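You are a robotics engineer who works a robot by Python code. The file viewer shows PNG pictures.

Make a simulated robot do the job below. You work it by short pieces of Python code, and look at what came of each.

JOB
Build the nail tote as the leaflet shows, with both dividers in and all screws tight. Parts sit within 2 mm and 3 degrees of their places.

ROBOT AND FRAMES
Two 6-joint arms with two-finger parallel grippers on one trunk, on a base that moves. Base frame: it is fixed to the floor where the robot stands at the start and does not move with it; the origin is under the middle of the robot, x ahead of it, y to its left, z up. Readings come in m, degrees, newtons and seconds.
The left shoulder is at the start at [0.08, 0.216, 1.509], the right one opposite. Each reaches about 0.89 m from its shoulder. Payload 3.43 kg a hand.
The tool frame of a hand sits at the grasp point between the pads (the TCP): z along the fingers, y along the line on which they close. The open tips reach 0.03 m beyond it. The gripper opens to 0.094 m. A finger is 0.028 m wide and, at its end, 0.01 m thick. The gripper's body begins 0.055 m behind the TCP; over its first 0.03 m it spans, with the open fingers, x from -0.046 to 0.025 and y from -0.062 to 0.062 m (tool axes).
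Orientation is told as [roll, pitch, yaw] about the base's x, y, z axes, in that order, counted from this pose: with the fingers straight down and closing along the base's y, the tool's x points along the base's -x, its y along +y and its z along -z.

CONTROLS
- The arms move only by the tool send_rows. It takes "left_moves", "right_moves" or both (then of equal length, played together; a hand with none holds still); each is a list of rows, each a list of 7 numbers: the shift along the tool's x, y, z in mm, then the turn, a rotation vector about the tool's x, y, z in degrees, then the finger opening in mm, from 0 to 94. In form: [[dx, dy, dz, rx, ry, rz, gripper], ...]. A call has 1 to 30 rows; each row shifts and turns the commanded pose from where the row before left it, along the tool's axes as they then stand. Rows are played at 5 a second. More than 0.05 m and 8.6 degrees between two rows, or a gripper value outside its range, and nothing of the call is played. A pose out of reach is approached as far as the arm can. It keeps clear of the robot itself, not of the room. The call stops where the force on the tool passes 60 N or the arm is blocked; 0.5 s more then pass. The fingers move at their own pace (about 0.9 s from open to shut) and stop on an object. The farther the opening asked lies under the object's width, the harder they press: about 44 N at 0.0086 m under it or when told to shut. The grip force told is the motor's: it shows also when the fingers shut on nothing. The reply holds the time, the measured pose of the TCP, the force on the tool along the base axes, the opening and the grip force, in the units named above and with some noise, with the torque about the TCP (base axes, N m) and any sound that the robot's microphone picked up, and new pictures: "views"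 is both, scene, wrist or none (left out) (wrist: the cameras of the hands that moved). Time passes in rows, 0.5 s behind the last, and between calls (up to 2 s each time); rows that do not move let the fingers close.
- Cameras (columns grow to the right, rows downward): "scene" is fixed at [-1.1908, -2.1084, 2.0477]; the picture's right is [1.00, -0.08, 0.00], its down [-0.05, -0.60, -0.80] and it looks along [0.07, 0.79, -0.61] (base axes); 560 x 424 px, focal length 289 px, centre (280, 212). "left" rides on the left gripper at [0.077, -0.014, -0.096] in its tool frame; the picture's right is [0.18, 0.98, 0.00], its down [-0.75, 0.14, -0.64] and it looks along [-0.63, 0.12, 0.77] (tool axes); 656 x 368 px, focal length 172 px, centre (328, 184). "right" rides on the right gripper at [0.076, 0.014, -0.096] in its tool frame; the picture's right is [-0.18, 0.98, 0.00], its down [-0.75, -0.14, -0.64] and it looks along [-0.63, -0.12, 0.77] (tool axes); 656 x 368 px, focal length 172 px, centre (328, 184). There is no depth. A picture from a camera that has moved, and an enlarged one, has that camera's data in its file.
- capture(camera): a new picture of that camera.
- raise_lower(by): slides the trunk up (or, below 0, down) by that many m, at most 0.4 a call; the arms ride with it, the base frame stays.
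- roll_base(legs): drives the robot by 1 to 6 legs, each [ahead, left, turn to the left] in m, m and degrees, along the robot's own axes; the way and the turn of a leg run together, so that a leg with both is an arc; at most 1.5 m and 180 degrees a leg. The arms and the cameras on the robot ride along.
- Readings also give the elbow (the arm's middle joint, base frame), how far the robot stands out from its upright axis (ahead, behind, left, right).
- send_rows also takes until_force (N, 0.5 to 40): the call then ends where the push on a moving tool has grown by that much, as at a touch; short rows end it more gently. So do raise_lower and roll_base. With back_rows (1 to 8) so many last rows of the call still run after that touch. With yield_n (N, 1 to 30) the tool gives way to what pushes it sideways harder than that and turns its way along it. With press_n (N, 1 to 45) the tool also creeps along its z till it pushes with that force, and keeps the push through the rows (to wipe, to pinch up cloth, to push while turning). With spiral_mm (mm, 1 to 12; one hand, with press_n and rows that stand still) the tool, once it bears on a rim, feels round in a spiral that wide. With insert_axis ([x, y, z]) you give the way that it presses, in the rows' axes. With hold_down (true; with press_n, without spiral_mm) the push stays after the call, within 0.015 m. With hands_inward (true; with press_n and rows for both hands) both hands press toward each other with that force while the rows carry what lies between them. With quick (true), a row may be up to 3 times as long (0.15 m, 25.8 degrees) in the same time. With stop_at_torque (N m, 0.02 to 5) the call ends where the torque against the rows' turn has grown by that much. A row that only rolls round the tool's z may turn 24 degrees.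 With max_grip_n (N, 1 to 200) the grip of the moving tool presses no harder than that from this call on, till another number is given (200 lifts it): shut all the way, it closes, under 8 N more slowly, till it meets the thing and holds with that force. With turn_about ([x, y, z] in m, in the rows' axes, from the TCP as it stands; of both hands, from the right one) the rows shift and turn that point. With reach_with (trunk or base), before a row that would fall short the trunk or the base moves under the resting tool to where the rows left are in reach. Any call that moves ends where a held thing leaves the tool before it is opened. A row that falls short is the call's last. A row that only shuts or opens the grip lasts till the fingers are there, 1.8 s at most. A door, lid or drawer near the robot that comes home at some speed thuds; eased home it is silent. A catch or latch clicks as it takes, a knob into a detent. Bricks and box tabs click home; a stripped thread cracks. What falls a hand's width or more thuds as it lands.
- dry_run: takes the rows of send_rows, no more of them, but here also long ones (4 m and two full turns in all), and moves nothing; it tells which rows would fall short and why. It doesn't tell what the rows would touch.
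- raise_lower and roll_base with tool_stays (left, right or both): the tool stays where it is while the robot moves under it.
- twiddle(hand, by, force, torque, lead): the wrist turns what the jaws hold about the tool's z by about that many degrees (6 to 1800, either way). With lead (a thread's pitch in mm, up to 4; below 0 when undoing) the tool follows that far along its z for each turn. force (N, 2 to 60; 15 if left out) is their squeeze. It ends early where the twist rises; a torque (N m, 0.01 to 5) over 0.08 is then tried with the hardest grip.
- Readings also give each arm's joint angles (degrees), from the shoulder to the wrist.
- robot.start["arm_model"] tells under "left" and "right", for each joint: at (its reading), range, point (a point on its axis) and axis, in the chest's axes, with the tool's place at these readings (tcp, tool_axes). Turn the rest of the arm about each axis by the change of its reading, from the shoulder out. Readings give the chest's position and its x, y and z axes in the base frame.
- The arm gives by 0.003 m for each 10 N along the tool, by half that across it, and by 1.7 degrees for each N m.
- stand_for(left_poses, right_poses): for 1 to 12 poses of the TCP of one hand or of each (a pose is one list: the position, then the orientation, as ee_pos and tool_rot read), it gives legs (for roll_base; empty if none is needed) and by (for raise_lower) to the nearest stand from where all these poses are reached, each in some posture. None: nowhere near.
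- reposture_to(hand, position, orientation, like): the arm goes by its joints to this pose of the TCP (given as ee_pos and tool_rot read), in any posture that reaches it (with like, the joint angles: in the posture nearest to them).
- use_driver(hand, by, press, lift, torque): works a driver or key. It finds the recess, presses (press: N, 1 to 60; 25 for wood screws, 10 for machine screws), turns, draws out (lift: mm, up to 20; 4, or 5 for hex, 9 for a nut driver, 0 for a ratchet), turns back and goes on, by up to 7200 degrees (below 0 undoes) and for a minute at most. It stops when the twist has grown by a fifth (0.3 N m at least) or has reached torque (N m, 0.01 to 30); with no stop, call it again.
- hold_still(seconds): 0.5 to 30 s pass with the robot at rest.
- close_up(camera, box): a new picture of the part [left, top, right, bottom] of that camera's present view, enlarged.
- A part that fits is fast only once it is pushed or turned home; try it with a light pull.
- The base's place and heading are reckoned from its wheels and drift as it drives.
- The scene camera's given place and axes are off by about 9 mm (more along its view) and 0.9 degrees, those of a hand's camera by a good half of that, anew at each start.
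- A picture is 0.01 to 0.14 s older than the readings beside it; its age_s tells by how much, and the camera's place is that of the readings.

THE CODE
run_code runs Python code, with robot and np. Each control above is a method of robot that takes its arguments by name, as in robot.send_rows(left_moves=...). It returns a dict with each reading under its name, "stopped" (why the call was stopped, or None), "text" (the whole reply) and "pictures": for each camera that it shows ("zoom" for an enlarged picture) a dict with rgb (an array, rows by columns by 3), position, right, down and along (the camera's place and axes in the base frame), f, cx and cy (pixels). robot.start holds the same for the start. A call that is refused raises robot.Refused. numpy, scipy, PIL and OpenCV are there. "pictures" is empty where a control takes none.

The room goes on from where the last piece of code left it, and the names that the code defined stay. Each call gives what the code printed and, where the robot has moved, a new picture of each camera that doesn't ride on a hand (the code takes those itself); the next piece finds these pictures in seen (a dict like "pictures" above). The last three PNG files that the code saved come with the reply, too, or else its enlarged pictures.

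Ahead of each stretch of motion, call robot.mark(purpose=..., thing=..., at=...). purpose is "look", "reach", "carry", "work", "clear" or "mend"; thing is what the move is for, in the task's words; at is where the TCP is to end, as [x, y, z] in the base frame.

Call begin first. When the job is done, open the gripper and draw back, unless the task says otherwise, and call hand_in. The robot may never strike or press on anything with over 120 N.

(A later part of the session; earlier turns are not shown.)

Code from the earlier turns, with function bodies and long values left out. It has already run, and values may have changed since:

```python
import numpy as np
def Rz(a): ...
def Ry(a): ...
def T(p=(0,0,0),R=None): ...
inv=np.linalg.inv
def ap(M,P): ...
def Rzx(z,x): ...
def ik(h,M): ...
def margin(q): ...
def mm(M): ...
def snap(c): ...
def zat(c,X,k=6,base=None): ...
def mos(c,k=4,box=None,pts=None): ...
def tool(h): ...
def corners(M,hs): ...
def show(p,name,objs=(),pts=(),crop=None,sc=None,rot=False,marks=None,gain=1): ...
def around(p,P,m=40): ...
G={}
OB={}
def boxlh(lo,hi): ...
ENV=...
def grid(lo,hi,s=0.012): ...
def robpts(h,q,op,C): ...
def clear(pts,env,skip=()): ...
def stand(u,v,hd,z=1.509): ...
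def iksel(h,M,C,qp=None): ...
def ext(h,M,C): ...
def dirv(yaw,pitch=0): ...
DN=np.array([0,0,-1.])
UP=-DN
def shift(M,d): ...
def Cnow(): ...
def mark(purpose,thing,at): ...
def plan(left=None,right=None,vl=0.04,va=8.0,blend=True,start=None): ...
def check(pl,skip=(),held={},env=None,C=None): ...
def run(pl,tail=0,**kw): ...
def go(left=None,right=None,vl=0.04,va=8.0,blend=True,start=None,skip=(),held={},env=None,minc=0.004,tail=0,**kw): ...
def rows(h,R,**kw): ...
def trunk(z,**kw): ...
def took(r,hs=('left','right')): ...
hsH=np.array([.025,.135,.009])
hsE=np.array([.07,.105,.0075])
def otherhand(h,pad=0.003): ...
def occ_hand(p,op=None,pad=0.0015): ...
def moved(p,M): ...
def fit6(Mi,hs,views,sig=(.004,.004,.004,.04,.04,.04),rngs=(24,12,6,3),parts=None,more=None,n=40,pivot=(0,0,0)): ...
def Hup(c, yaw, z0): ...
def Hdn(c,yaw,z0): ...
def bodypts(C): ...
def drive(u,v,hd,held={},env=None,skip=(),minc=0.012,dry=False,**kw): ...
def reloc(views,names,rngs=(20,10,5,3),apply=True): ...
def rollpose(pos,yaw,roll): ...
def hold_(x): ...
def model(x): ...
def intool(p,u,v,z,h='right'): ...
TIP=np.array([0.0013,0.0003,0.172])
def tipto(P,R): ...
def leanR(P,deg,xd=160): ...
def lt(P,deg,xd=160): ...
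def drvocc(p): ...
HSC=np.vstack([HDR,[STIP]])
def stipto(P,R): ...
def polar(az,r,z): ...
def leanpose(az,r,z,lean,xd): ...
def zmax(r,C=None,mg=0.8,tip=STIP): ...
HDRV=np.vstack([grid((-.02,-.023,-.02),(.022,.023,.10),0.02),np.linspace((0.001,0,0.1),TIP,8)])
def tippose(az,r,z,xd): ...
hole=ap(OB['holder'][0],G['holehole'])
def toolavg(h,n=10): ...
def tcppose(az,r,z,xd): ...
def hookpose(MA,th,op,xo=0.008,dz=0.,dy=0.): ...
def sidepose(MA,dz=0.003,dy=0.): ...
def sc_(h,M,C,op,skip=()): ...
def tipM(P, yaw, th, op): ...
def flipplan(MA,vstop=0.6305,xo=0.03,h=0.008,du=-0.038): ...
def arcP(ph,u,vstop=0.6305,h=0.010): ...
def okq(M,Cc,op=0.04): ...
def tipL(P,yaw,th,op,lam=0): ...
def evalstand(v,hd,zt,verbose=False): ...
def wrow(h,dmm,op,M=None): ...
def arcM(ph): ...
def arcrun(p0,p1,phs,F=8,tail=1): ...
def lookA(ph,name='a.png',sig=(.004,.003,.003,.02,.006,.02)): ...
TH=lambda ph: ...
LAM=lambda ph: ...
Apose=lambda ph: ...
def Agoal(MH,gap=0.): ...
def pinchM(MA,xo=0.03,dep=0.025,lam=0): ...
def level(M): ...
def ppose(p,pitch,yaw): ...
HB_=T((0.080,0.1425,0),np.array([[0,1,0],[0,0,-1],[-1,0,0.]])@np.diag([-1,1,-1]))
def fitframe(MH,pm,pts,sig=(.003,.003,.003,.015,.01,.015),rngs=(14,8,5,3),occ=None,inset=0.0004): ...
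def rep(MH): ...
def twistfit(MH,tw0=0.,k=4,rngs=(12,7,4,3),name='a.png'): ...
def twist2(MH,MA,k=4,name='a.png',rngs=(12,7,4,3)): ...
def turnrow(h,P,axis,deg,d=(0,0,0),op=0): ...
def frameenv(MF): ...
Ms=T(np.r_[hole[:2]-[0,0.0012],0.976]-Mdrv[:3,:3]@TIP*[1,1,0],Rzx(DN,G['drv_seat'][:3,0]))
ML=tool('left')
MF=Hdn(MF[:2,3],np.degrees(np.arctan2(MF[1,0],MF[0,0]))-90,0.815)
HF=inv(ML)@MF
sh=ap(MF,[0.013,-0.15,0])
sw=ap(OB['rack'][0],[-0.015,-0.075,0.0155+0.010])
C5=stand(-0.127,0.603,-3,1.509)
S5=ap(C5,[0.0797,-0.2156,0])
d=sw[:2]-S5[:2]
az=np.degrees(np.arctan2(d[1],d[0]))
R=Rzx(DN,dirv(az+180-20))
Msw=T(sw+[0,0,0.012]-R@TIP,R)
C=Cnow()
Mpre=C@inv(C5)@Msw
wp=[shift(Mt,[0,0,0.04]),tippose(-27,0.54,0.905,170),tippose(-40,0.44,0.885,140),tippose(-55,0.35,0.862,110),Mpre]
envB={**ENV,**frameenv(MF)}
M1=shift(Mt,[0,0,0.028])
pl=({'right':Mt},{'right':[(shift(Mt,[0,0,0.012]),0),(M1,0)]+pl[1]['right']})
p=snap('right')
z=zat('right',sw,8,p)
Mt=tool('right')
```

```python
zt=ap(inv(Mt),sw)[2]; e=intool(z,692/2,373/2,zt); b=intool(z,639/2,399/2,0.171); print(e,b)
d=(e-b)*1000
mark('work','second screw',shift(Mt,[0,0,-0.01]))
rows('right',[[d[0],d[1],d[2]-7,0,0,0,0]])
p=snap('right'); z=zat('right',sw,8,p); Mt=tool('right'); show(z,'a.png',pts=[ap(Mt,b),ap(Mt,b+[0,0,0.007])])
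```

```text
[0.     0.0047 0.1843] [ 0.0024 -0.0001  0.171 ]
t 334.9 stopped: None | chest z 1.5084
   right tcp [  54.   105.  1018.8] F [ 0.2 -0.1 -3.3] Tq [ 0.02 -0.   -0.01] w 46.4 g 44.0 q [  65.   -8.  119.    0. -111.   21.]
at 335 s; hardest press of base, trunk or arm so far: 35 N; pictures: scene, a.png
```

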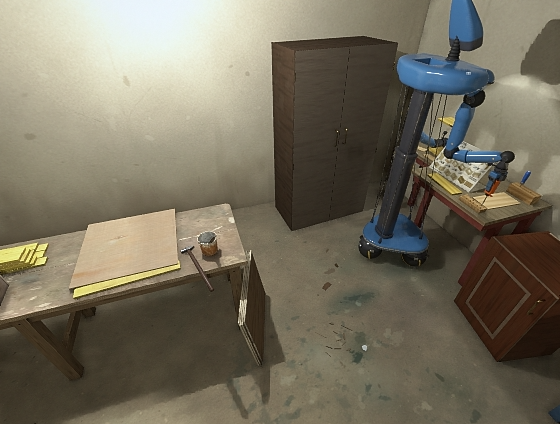

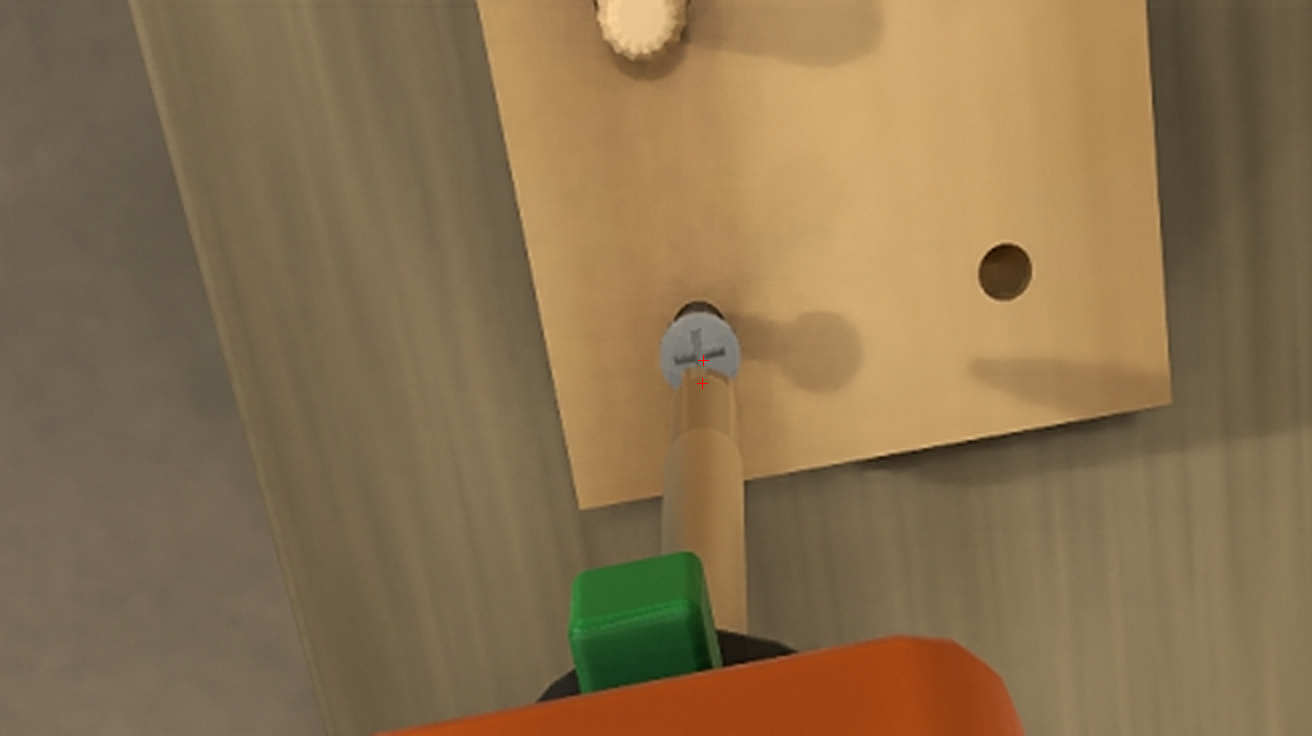

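```python
TIP=np.array([0.0024,0,0.172]); STIP=np.array([0.0024,0,0.205])
r=took(robot.use_driver(hand='right',by=90,press=6,lift=20),['right'])
p=snap('right'); Mt=tool('right'); z=zat('right',ap(Mt,STIP),8,p); show(z,'a.png',pts=[ap(Mt,STIP)])
s=snap('scene'); zs=zat('scene',ap(Mt,TIP),12,s); show(zs,'b.png',crop=around(zs,[ap(Mt,TIP)],110),sc=4)
```

```text
t 370.9 stopped: None | chest z 1.5084
   right tcp [  51.9  105.9 1026.7] F [ 0.2  0.5 -2.7] Tq [-0.02  0.06 -0.03] w 46.4 g 44.2 q [  65.   -7.  120.   -0. -112.   87.]
   > turned: 0.0
at 371 s; hardest press of base, trunk or arm so far: 35 N; pictures: scene, a.png, b.png
```

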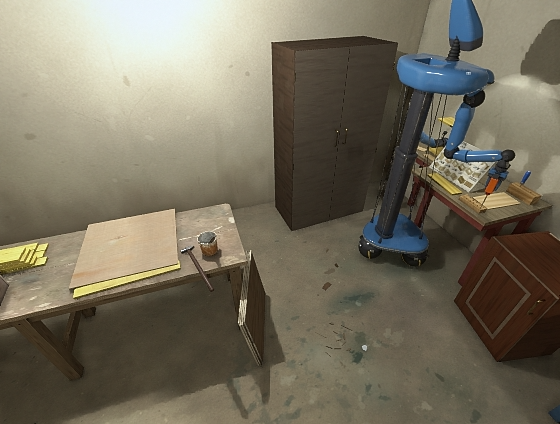

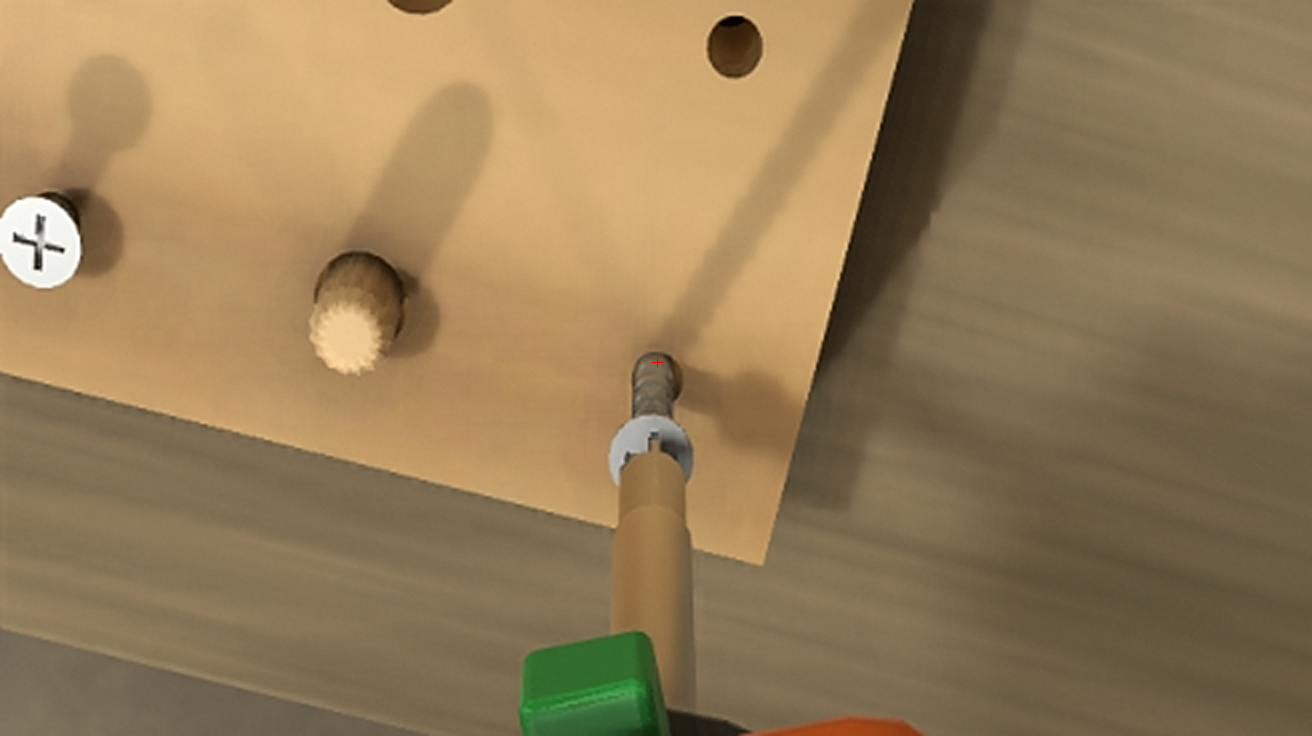

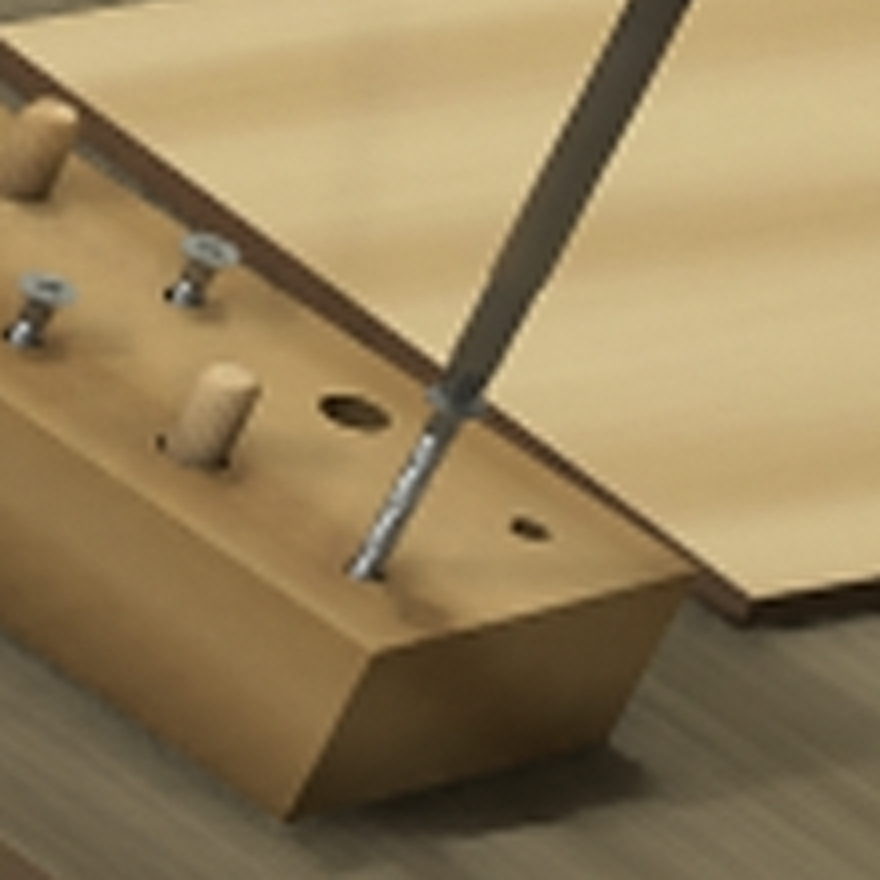

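```python
mark('carry','second screw',sh+[0,0,0.215])
rows('right',[[0,0,-7,0,0,0,0],[0,0,-8,0,0,0,0]])
Mt=tool('right'); s=snap('scene'); zs=zat('scene',ap(Mt,TIP),12,s); show(zs,'b.png',crop=around(zs,[ap(Mt,TIP)+[0,0,-0.01]],110),sc=4)
print(mm(Mt), np.degrees(Mt[:2,2]))
```

```text
t 371.7 stopped: None | chest z 1.5084
   right tcp [  52.4  105.9 1041.5] F [ 0.3 -0.2 -2.5] Tq [-0.01 -0.02  0.  ] w 46.4 g 44.4 q [  65.   -6.  122.   -0. -115.   87.]
[  52.42  105.9  1041.45  175.49   39.55   -0.51] [-0.2955 -0.1787]
at 372 s; hardest press of base, trunk or arm so far: 35 N; pictures: scene, b.png
```

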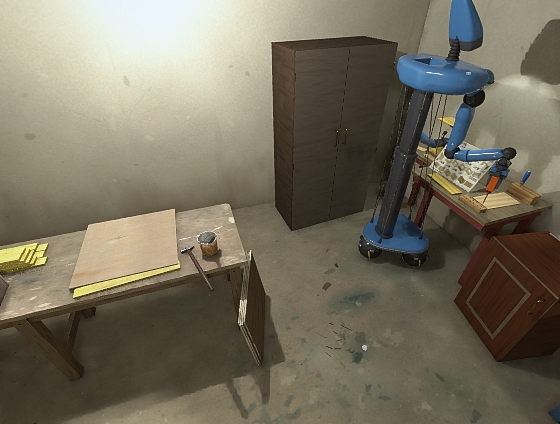

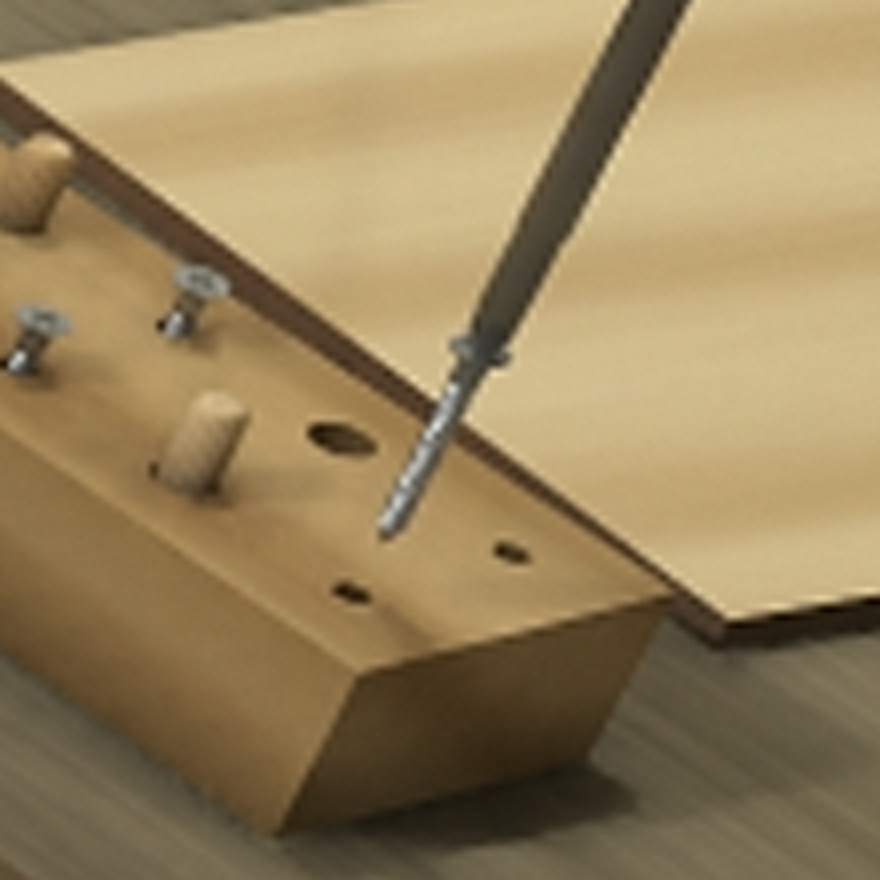

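```python
STIP=np.array([0.0024,0,0.200]); C=Cnow(); Sr=ap(C,[0.0797,-0.2156,0]); ML=tool('left'); MF=ML@HF; sh=ap(MF,[0.013,-0.15,0]); envB={**ENV,**frameenv(MF)}
d=sh[:2]-Sr[:2]; azs=np.degrees(np.arctan2(d[1],d[0])); rs=np.hypot(*d); print(sh,azs,rs)
W=[(-62,0.37,0.843),(-50,0.44,0.862),(-35,0.48,0.881),(-19,0.505,0.896),(-4,0.545,0.927),(8,0.59,0.975),(15,0.62,1.02),(20,0.642,1.066),(24,0.655,1.105),(28,0.665,1.135),(35,0.668,1.14),(azs-2,rs,1.135)]
Rv=Rzx(DN,dirv(azs+180)); Mv=T(sh+[0,0,0.010]-Rv@STIP,Rv)
wp=[leanpose(az,r,z_,0,az+180-87*max(0,(15-az))/84) for az,r,z_ in W]+[Mv]
pl=plan(right=wp,vl=0.042); S=check(pl,held={'right':HSC},env=envB,skip=[('held','rack')])
print([clear({'h':(ap(M,HSC),0.)},envB)[0] for M,o in pl[1]['right']])
if S['right']['margin']>-0.8 and S['right']['clear'][0]>0.008:
    run(pl); p=snap('right'); z=zat('right',sh,8,p); show(z,'a.png',pts=[sh,ap(tool('right'),STIP)]); show(p,'b.png',objs=[envB['A'],envB['B']])
```

```text
[0.4335 0.8378 1.1154] 42.8050334562158 0.6701860951439104
right 32 rows; margin -0.3 (0, array([  63.,   -4.,  119.,   -0., -115.,   85.])) max step 6 ext 0.673 clear (0.01, ('held', 'A'), 31) end q [ -46.   76.   33.   -0. -109.   -0.]
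   arms apart (0.096, ('cam', 'held'), 31)
[0.0004, 0.0254, 0.0467, 0.0528, 0.059, 0.0645, 0.0695, 0.0745, 0.0793, 0.0835, 0.0872, 0.0628, 0.0463, 0.0401, 0.0482, 0.0767, 0.1098, 0.1096, 0.099, 0.089, 0.0791, 0.0704, 0.064, 0.0608, 0.0607, 0.0645, 0.0727, 0.0783, 0.0445, 0.0228, 0.0162, 0.01]
t 375.4 stopped: None | chest z 1.5083
   right tcp [ 465.2  301.7 1117. ] F [-0.3 -0.  -3.8] Tq [-0.01 -0.03  0.01] w 46.4 g 44.0 q [   6.   33.   82.    0. -115.   25.]
t 379.1 stopped: None | chest z 1.5084
   right tcp [ 432.3  840.5 1323.3] F [ 0.   0.  -2.7] Tq [0.02 0.03 0.04] w 46.4 g 44.4 q [ -46.   76.   34.   -0. -110.    0.]
at 379 s; hardest press of base, trunk or arm so far: 35 N; pictures: scene, a.png, b.png
```

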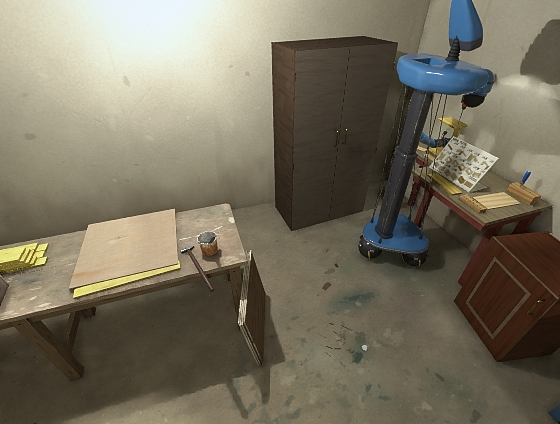

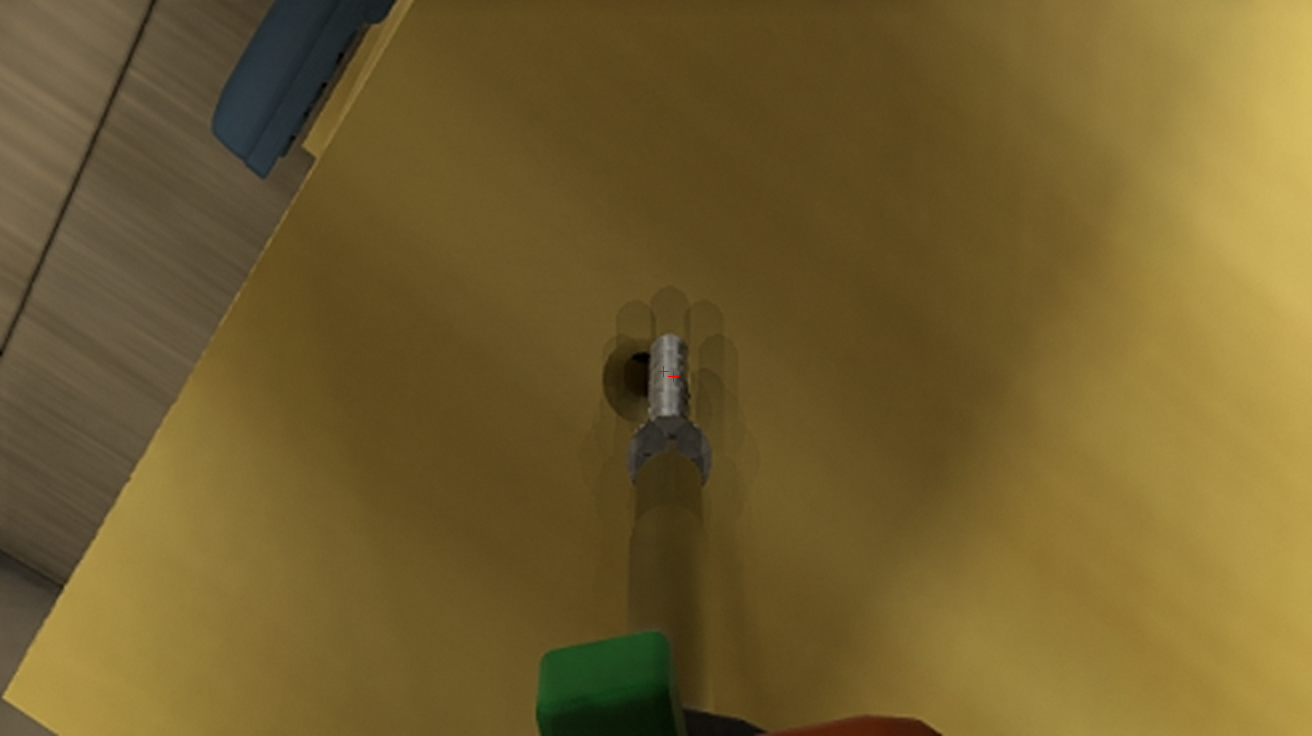

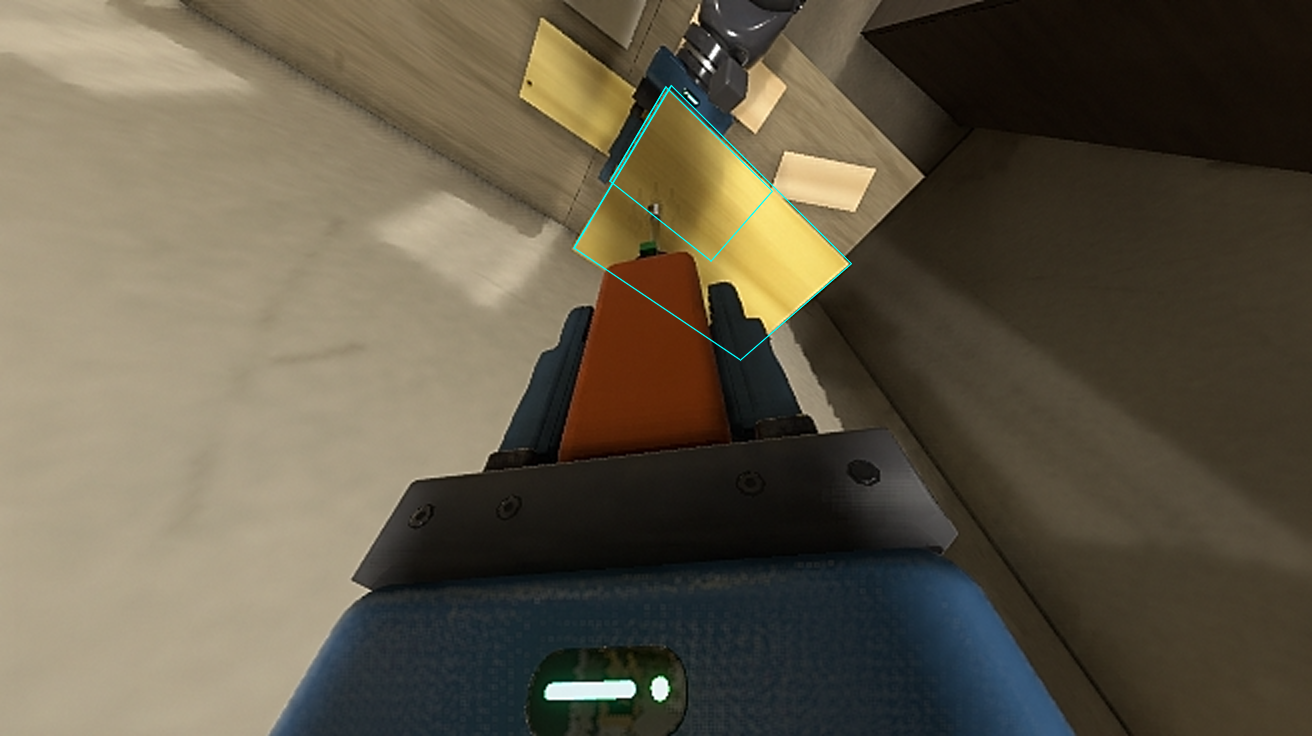

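```python
Mt=tool('right'); zt=ap(inv(Mt),sh)[2]; e=intool(z,642/2,381/2,zt); hd_=intool(z,670/2,460/2,0.170); tp=intool(z,669/2,354/2,0.199); print(e,hd_,tp)
d=(e-(hd_+tp)/2)*1000
mark('work','second screw',shift(Mt,[0,0,-0.04]))
rows('right',[[d[0],d[1],0,0,0,0,0]])
r=took(robot.use_driver(hand='right',by=3600,press=25,lift=15))
p=snap('right'); z=zat('right',sh,8,p); show(z,'a.png',crop=around(z,[sh],60),sc=6,gain=1.8); show(p,'b.png',objs=[envB['A'],envB['B']])
```

```text
[ 0.0005 -0.0037  0.208 ] [ 0.0029 -0.0001  0.17  ] [0.0048 0.     0.199 ]
t 379.7 stopped: None | chest z 1.5084
   right tcp [ 439.4  840.1 1324. ] F [ 0.2  0.5 -2.5] Tq [ 0.01 -0.   -0.02] w 46.4 g 44.0 q [ -46.   78.   30.   -0. -108.   -0.]
t 410.3 stopped: the driver has come to a stand: the screw is home, or wants a harder push | chest z 1.5084
   left tcp [446.5 823.3 963.6] F [-0.  -2.1  0.2] Tq [ 0.02 -0.22  0.01] w 54.3 g 43.9 q [  8.  -3.  66. 158. -29.  20.]
   right tcp [ 433.6  839.3 1283.2] F [ 0.1 -0.  -3.7] Tq [ 0.08 -0.08 -0.02] w 46.4 g 44.0 q [ -46.   71.   38.   -1. -107.   -2.]
   > turned: 0.0
at 410 s; hardest press of base, trunk or arm so far: 35 N; pictures: scene, a.png, b.png
```

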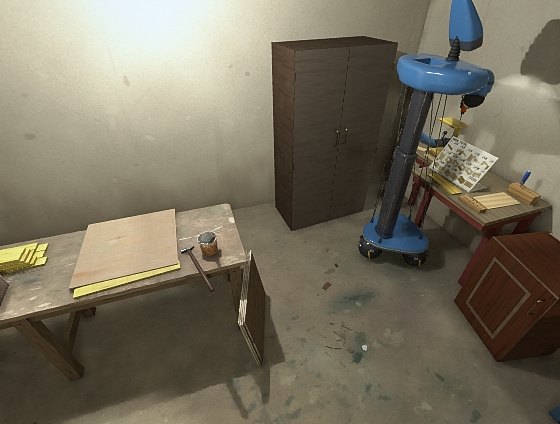

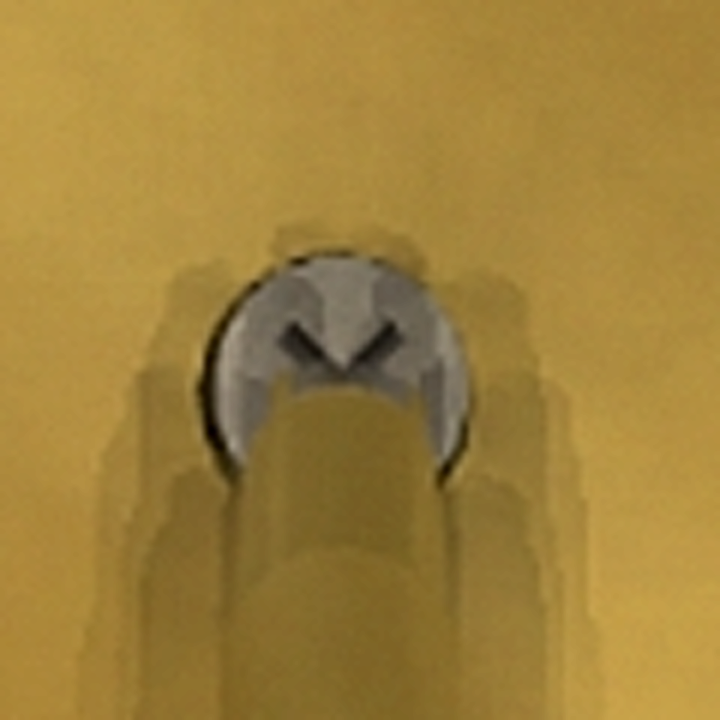

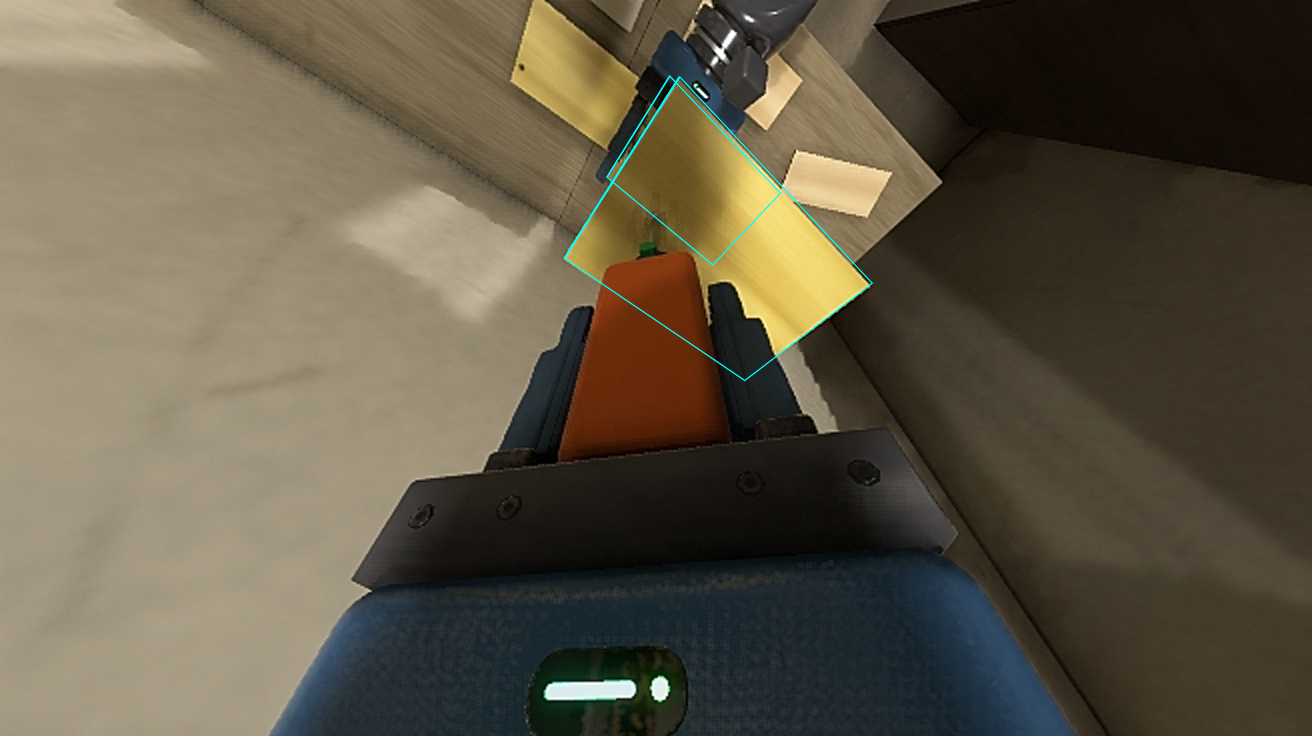

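```python
print(np.round(tool('right')[:3,3],4))
wp1=[shift(tool('right'),[0,0,0.026]),tippose(35,0.664,1.143,216),tippose(25,0.656,1.135,206)]
mark('carry','electric driver',Ms)
go(right=wp1,held={'right':HDRV},env=envB,minc=0.003)
p=snap('right'); z=zat('right',sh,8,p); show(z,'b.png',crop=around(z,[sh],50),sc=7,gain=1.2)
pm=mos('right',4); oc=occ_hand(pm)+[(tool('right')@T((0,0,0.06)),np.array([.025,.025,.12]))]; pm['occ']=oc
MF=tool('left')@HF
A_=fit6(Agoal(MF),hsE,[pm],sig=(.003,.003,.003,.01,.01,.015),rngs=(20,10,5,3)); mk=list(G['marks'][id(pm)])
pm['occ']=oc+otherhand('left',0.006)+[(A_,np.array(hsE)),(MF,np.array(hsH)+0.002)]
B_=fit6(MF@HB_,hsE,[pm],sig=(.003,.003,.003,.01,.01,.015),rngs=(20,10,5,3),n=60); mk+=G['marks'][id(pm)]
print('A wrt goal',mm(inv(Agoal(B_@inv(HB_)))@A_)); show(pm,'a.png',objs=[(A_,hsE),(B_,hsE)],marks=mk)
```

```text
[0.4336 0.8393 1.2832]
right 7 rows; margin 0.9 (5, array([ -30.,   70.,   44.,   -0., -114.,   -1.])) max step 3 ext 0.666 clear (0.0113, ('held', 'A'), 0) end q [ -28.   70.   44.   -0. -114.   -1.]
   arms apart (0.1008, ('cam', 'held'), 0)
t 412.2 stopped: None | chest z 1.5084
   right tcp [ 542.5  659.4 1306.7] F [ 0.1  0.5 -2.5] Tq [-0.01  0.04 -0.01] w 46.4 g 44.5 q [ -28.   71.   42.   -0. -113.   -1.]
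fit n 256 median px 0.04 inliers 0.99
  delta [ 2.43 -0.8   0.7  -0.28  0.42 -0.09] sd [0.02 0.05 0.06 0.02 0.04 0.01]
fit n 197 median px 0.06 inliers 1.00
  delta [-0.29 -1.61  0.49 -0.05  0.23 -0.01] sd [0.12 0.73 2.89 0.23 0.26 0.05]
A wrt goal [ 1.    1.05  1.19 -0.33  0.19 -0.1 ]
at 412 s; hardest press of base, trunk or arm so far: 35 N; pictures: scene, b.png, a.png
```

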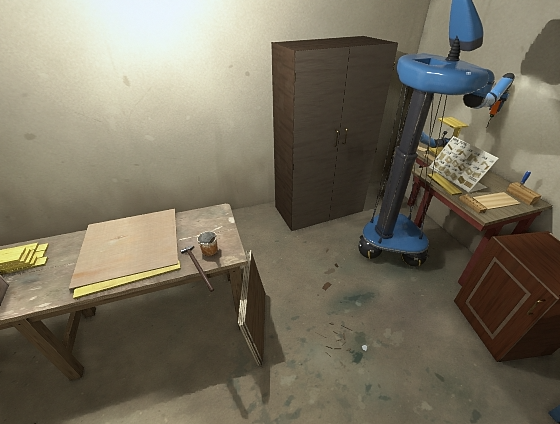

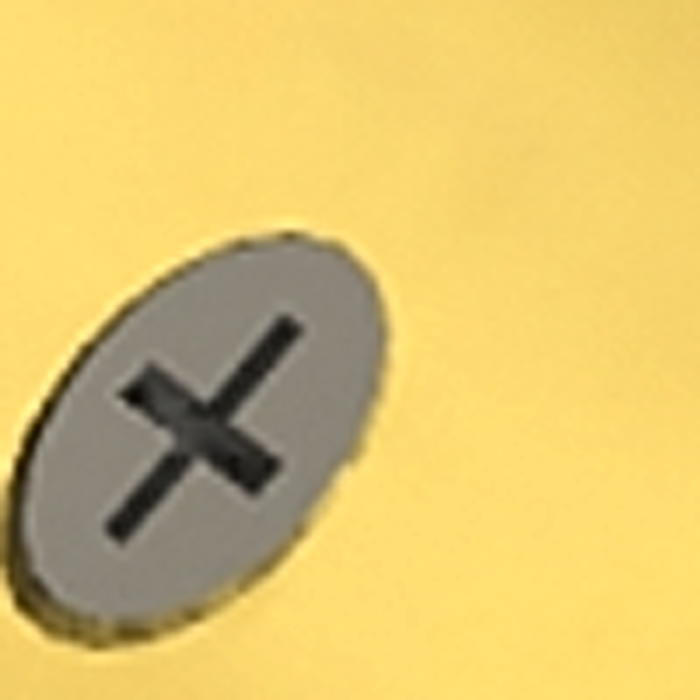

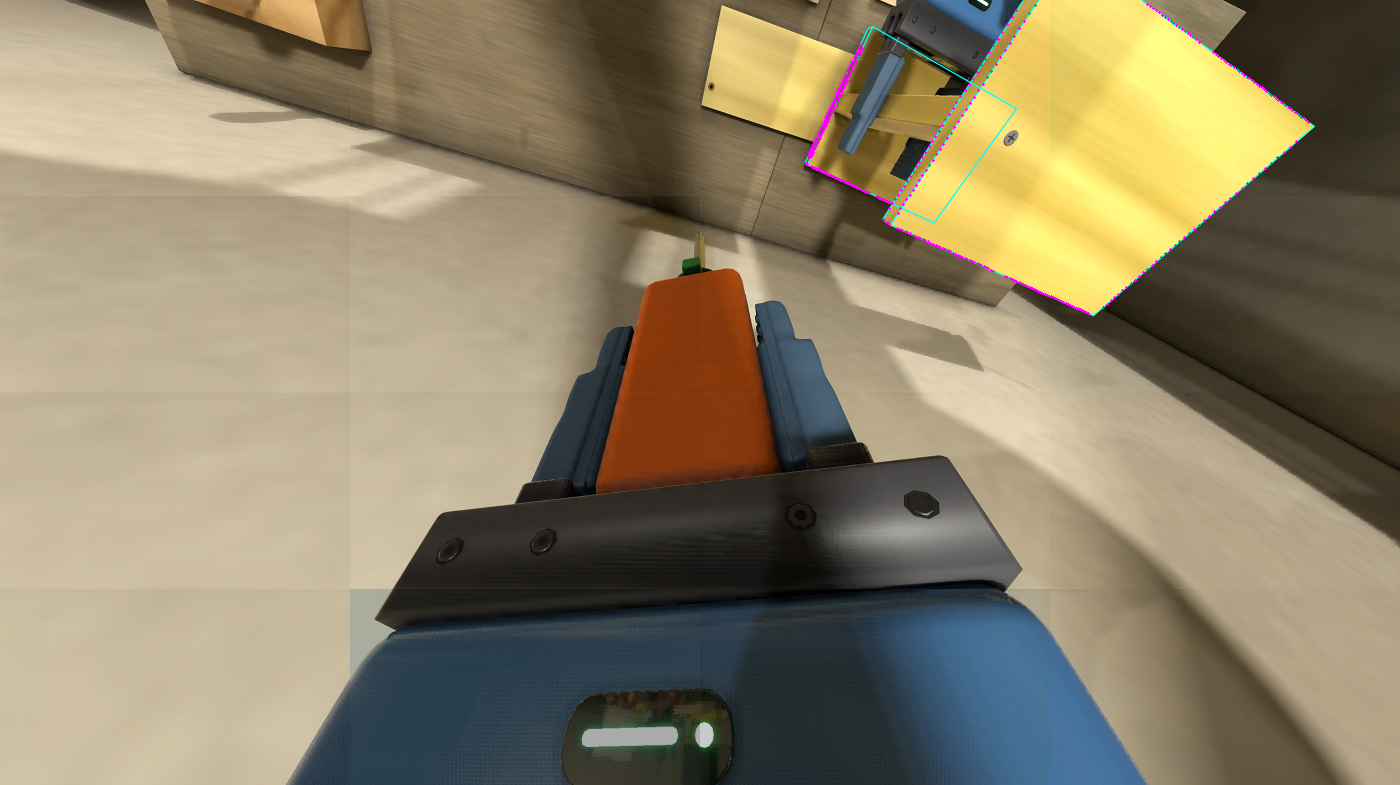

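```python
hole3=np.r_[hole[:2]-[0,0.0012],0.8695]
Mdrv=T(hole3*[1,1,0]-Ms[:3,:3]@TIP*[1,1,0]+[0,0,0.976],Ms[:3,:3])
wp2=[tippose(17,0.634,1.076,200),tippose(8,0.606,1.024,194),tippose(-1,0.598,1.012,189),tippose(-11,0.612,1.032,185),tippose(-20,0.622,1.042,181),tippose(-26,0.62,1.02,179),shift(Mdrv,[0,0,0.15]),shift(Mdrv,[0,0,0.082])]
go(right=wp2,held={'right':HDRV},env=envB,minc=0.008)
p=snap('right'); z=zat('right',hole3,8,p); Mt=tool('right'); show(z,'a.png',pts=[hole3,ap(Mt,TIP)])
```

```text
right 20 rows; margin 0.3 (4, array([ -15.,   54.,   61.,   -0., -115.,   -5.])) max step 7 ext 0.667 clear (0.014, ('held', 'holder'), 19) end q [ 24.  51.  38.   0. -89. -26.]
   arms apart (0.2311, ('fing', 'held'), 0)
t 416.6 stopped: None | chest z 1.5084
   right tcp [ 489.4  106.2 1055.5] F [-0.1  0.3 -2.1] Tq [0.04 0.01 0.01] w 46.4 g 44.1 q [ 24.  49.  40.   0. -90. -26.]
at 417 s; hardest press of base, trunk or arm so far: 35 N; pictures: scene, a.png
```

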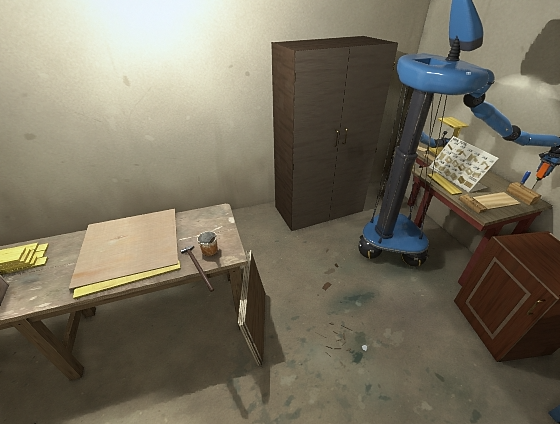

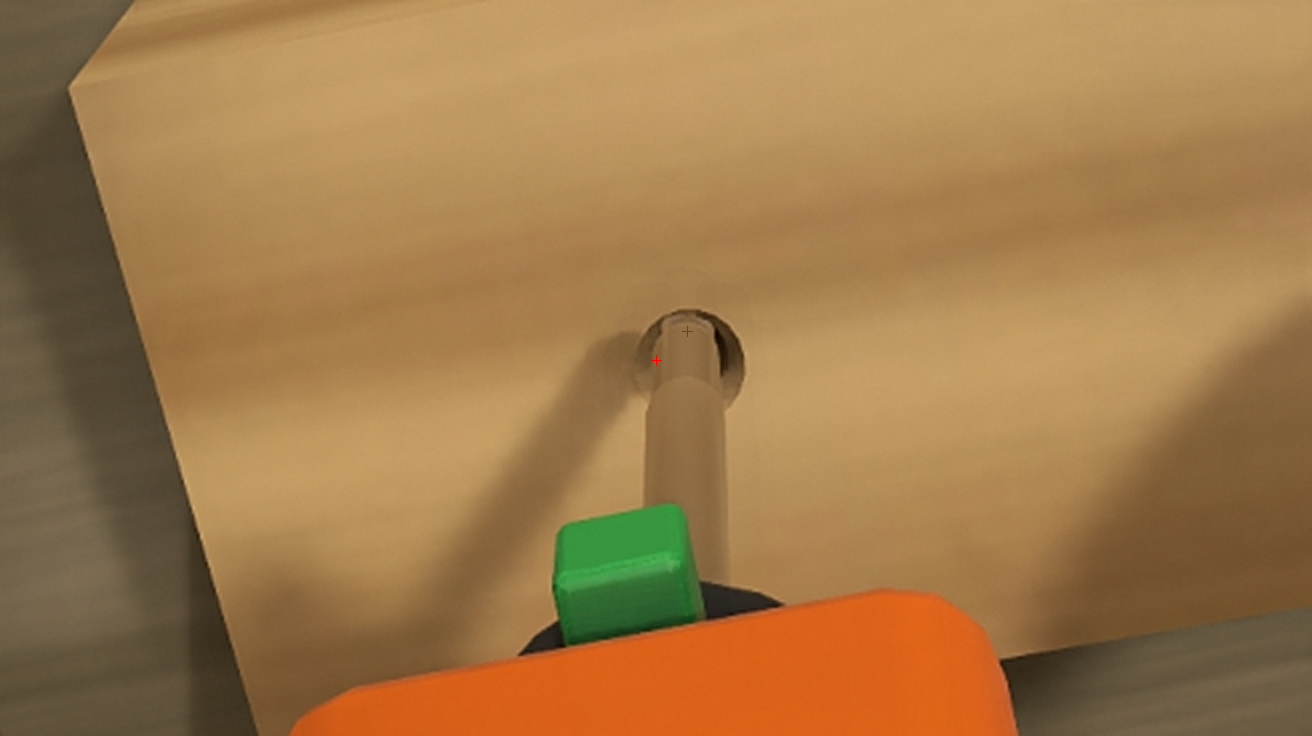

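```python
zt=ap(inv(Mt),hole3)[2]; e=intool(z,689/2,366/2,zt); b=intool(z,686/2,329/2,0.171); print(e,b); d=(e-b)*1000
rows('right',[[d[0],d[1],3,0,0,0,0],[0,0,5,0,0,0,0]])
p=snap('right'); z=zat('right',hole3,8,p); Mt=tool('right'); show(z,'a.png',pts=[ap(Mt,b),ap(Mt,[b[0],b[1],zt-0.008])],crop=(230,110,430,290),sc=4)
```

```text
[-0.0048 -0.0013  0.186 ] [ 0.0029 -0.0001  0.171 ]
t 417.3 stopped: None | chest z 1.5084
   right tcp [ 499.1  103.  1049.4] F [ 0.1 -0.3 -2.7] Tq [0.   0.01 0.03] w 46.4 g 44.6 q [ 24.  53.  32.   0. -85. -26.]
at 417 s; hardest press of base, trunk or arm so far: 35 N; pictures: scene, a.png
```

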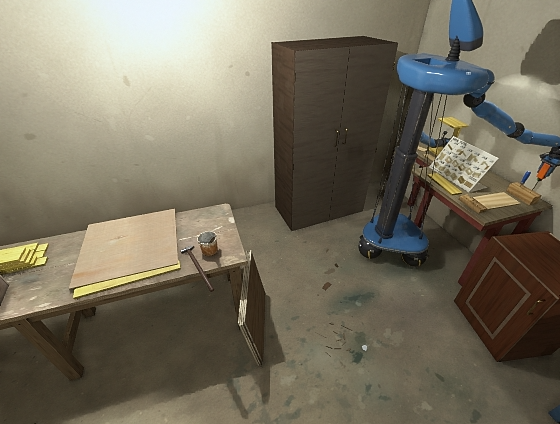

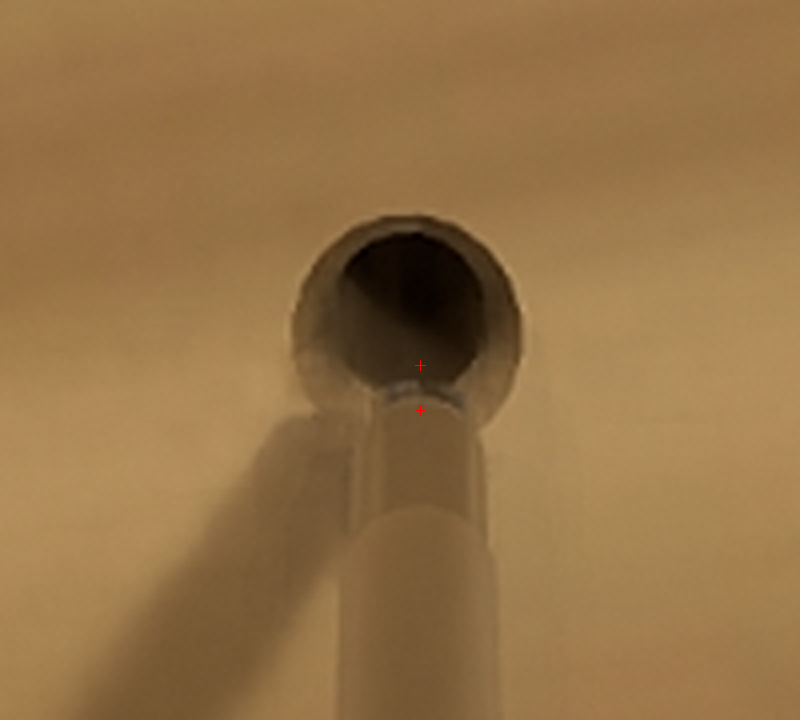

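```python
rows('right',[[1.3,-0.4,5,0,0,0,0]])
trunk(1.448,until_force=15,tool_stays='left')
```

```text
t 417.9 stopped: None | chest z 1.5084
   right tcp [ 497.2  103.9 1043.5] F [ 0.4  0.5 -3.5] Tq [ 0.03  0.03 -0.06] w 46.4 g 43.9 q [ 24.  53.  30.   0. -84. -26.]
t 422.2 stopped: None | chest z 1.4496
   left tcp [447.  823.5 965.9] F [-0.6 -1.5  0.2] Tq [ 0.02 -0.02  0.09] w 54.3 g 44.2 q [  8.  -8.  83. 144. -18.  34.]
   right tcp [497.  104.  983.3] F [ 1.8 -0.1 -3. ] Tq [ 0.06 -0.16  0.02] w 46.4 g 43.6 q [ 24.  53.  31.   0. -84. -26.]
at 422 s; hardest press of base, trunk or arm so far: 35 N; pictures: scene
```

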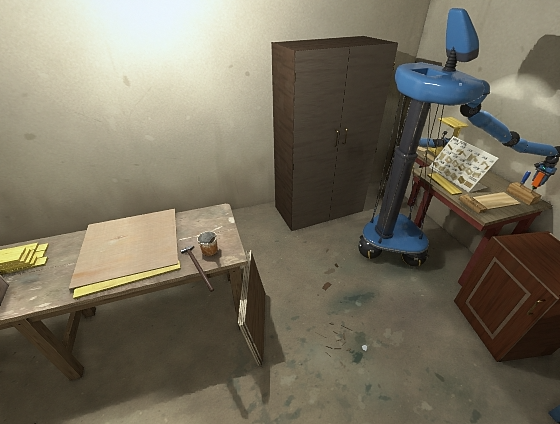

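```python
rows('right',[[0,0,4,0,0,0,0]]*3,until_force=4)
def Hlie(c,yaw,z0=0.806,flip=False):  # handle centre c, down-direction azimuth yaw, lying on long edges
    x=dirv(yaw); zz=DN if flip else UP; return T((c[0],c[1],z0+0.07),np.stack([x,np.cross(zz,x),zz],1))
DG={n:ap(OB[n][0],grid((-.032,-.0745,0),(.032,.0745,0),0.002)[::2]) for n in('div1','div2')}
print({n:np.round(corners(*OB[n])[1::2,:2],3).tolist() for n in('div1','div2')})
best=[]
for yaw in np.arange(-20,6,2.):
    for vc in np.arange(0.93,1.02,0.005):
        M=Hlie((0.17,vc),yaw); L={n:ap(inv(M),P) for n,P in DG.items()}
        A_=np.vstack(list(L.values())); xm=A_[np.abs(A_[:,1])<0.143,0].max(); s=xm-0.164
        o=[]
        for n,y in(('div2',-0.1425),('div1',0.1425)):
            k=np.abs(L[n][:,1]-y)<0.004; o+=[L[n][k,0].min()-s,L[n][k,0].max()-s] if k.any() else [0,0]
        best.append((round(min(o[1],o[3]),4),yaw,round(vc,3),np.round(ap(M,[s,0,0])[:2],4).tolist(),np.round(o,3).tolist()))
best.sort(key=lambda b:-b[0]); [print(b) for b in best[:10]]
```

```text
t 423.6 stopped: stopped in row 3 (right hand): the force on the tool changed by as much as was asked; the commanded pose now lies on the row's line, as far along as the tool got | chest z 1.4498
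   right tcp [496.8 102.8 974.8] F [-0.6  1.  -1.9] Tq [-0.01 -0.21  0.02] w 46.4 g 43.3 q [ 24.  54.  27.   0. -81. -26.]
   > stopped in row 3 (right hand): the force on the tool changed by as much as was asked; the commanded pose now lies on the row's line, as far along as the tool got
{'div1': [[0.334, 0.999], [0.278, 1.137], [0.393, 1.024], [0.337, 1.161]], 'div2': [[0.277, 0.8], [0.277, 0.949], [0.341, 0.799], [0.341, 0.948]]}
(np.float64(0.1351), np.float64(-6.0), np.float64(0.96), [0.2213, 0.9546], [0.071, 0.135, 0.06, 0.135])
(np.float64(0.1345), np.float64(-8.0), np.float64(0.965), [0.2186, 0.9582], [0.078, 0.143, 0.057, 0.134])
(np.float64(0.1338), np.float64(-10.0), np.float64(0.97), [0.216, 0.9619], [0.086, 0.149, 0.054, 0.134])
(np.float64(0.1333), np.float64(-12.0), np.float64(0.975), [0.2135, 0.9658], [0.094, 0.147, 0.051, 0.133])
(np.float64(0.1324), np.float64(-6.0), np.float64(0.965), [0.2218, 0.9596], [0.07, 0.135, 0.057, 0.132])
(np.float64(0.1314), np.float64(-8.0), np.float64(0.97), [0.2193, 0.9631], [0.078, 0.143, 0.054, 0.131])
(np.float64(0.1306), np.float64(-10.0), np.float64(0.975), [0.2169, 0.9667], [0.086, 0.151, 0.051, 0.131])
(np.float64(0.1305), np.float64(-6.0), np.float64(0.97), [0.2223, 0.9645], [0.07, 0.134, 0.054, 0.13])
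(np.float64(0.1299), np.float64(-12.0), np.float64(0.98), [0.2145, 0.9705], [0.094, 0.159, 0.047, 0.13])
(np.float64(0.1297), np.float64(-14.0), np.float64(0.98), [0.2141, 0.969], [0.099, 0.145, 0.045, 0.13])
at 424 s; hardest press of base, trunk or arm so far: 35 N; pictures: scene
```

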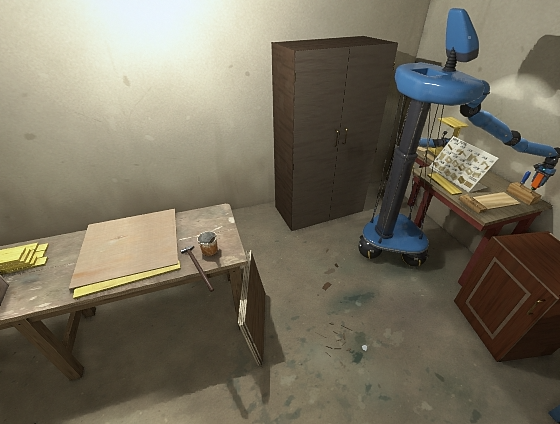

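```python
C=Cnow(); ML=tool('left'); MF=ML@HF; print(mm(MF))
OB['side2']=(shift(OB['side2'][0],[0,0.007,0]),OB['side2'][1])
ENV['drv']=boxlh((0.47,0.08,0.87),(0.515,0.125,1.03)); ENV['side2']=(OB['side2'][0],np.array(OB['side2'][1])); ENV['foot']=(T((0.265,0.53,0.8015),Rz(1.7)),np.array((0.10,0.208,0.0015)))
HFp=np.vstack([ap(M,grid(-h,h,0.035)) for M,h in frameenv(np.eye(4)).values()])
MF2=Hdn((0.394,0.853),14-90,0.815); Ml3=MF2@inv(HF)
wl=[shift(ML,[0,0,0.009])]+[Hdn((0.434+(0.394-0.434)*min(1,t*1.5),0.825+0.028*t),-5-71*t,0.824)@inv(HF) for t in (0.25,0.5,0.75,1)]
pl=plan(left=wl); S=check(pl,held={'left':ap(HF,HFp)},skip=[('held','side2'),('held','b1'),('held','b2')])
q3=S['left']['q']; Mw=Ml3@T((0,0,-0.058))@T(R=Ry(-12)); print('withdraw',ext('left',Mw,C),Mw[:3,2])
envS={**ENV,**frameenv(MF2)}
Mgl=MF2@T((0.015,0,0),Rzx([1,0,0],[0,1,0])); Mpg=Mgl@T((0,0,-0.085)); print(np.round(Mgl,3))
for nm,Cc in (('now',C),('right low',stand(-0.126,0.30,0,1.29)),('right high',stand(-0.126,0.30,0,1.47)),('D',stand(-0.22,0.76,5,1.50))):
    for M in (Mpg,Mgl):
        print(nm,round(ext('left',M,Cc),3),[(np.round(q).tolist(),clear(robpts('left',q,0.05,Cc),envS)) for q in ik('left',inv(Cc)@M) if margin(q)>0 and q[4]>0])
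```

```text
[433.8  823.64 966.77 -71.58 -65.8   65.63]
left 11 rows; margin 10.0 (10, array([  33.,   21.,   47.,   83., -105.,   68.])) max step 19 ext 0.653 clear (0.0405, ('held', 'wall'), 9) end q [  33.   21.   47.   83. -105.   68.]
   arms apart (0.3152, ('upper', 'upper'), 0)
withdraw 0.6410001829062963 [ 0.2358 -0.9469 -0.2187]
[[ 0.    -0.242  0.97   0.409]
 [ 0.     0.97   0.242  0.857]
 [-1.     0.     0.     0.965]
 [ 0.     0.     0.     1.   ]]
now 0.513 [([-6.0, -25.0, 96.0, 52.0, 30.0, -48.0], (0.0189, ('body', 'leaf')))]
now 0.545 [([1.0, -13.0, 87.0, 45.0, 22.0, -43.0], (0.015, ('body', 'H')))]
right low 0.457 [([57.0, -5.0, 109.0, -104.0, 45.0, 110.0], (0.0189, ('body', 'leaf')))]
right low 0.506 [([49.0, 5.0, 97.0, -107.0, 37.0, 111.0], (0.015, ('body', 'H')))]
right high 0.599 [([57.0, -0.0, 70.0, -70.0, 47.0, 62.0], (0.0189, ('body', 'leaf')))]
right high 0.637 [([49.0, 12.0, 55.0, -61.0, 41.0, 53.0], (0.015, ('body', 'H')))]
D 0.638 [([-39.0, 7.0, 55.0, 67.0, 54.0, -55.0], (0.0189, ('body', 'leaf')))]
D 0.673 [([-30.0, 22.0, 33.0, 55.0, 51.0, -42.0], (0.015, ('body', 'H')))]
at 424 s; hardest press of base, trunk or arm so far: 35 N; pictures: none, as the robot has not moved
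```

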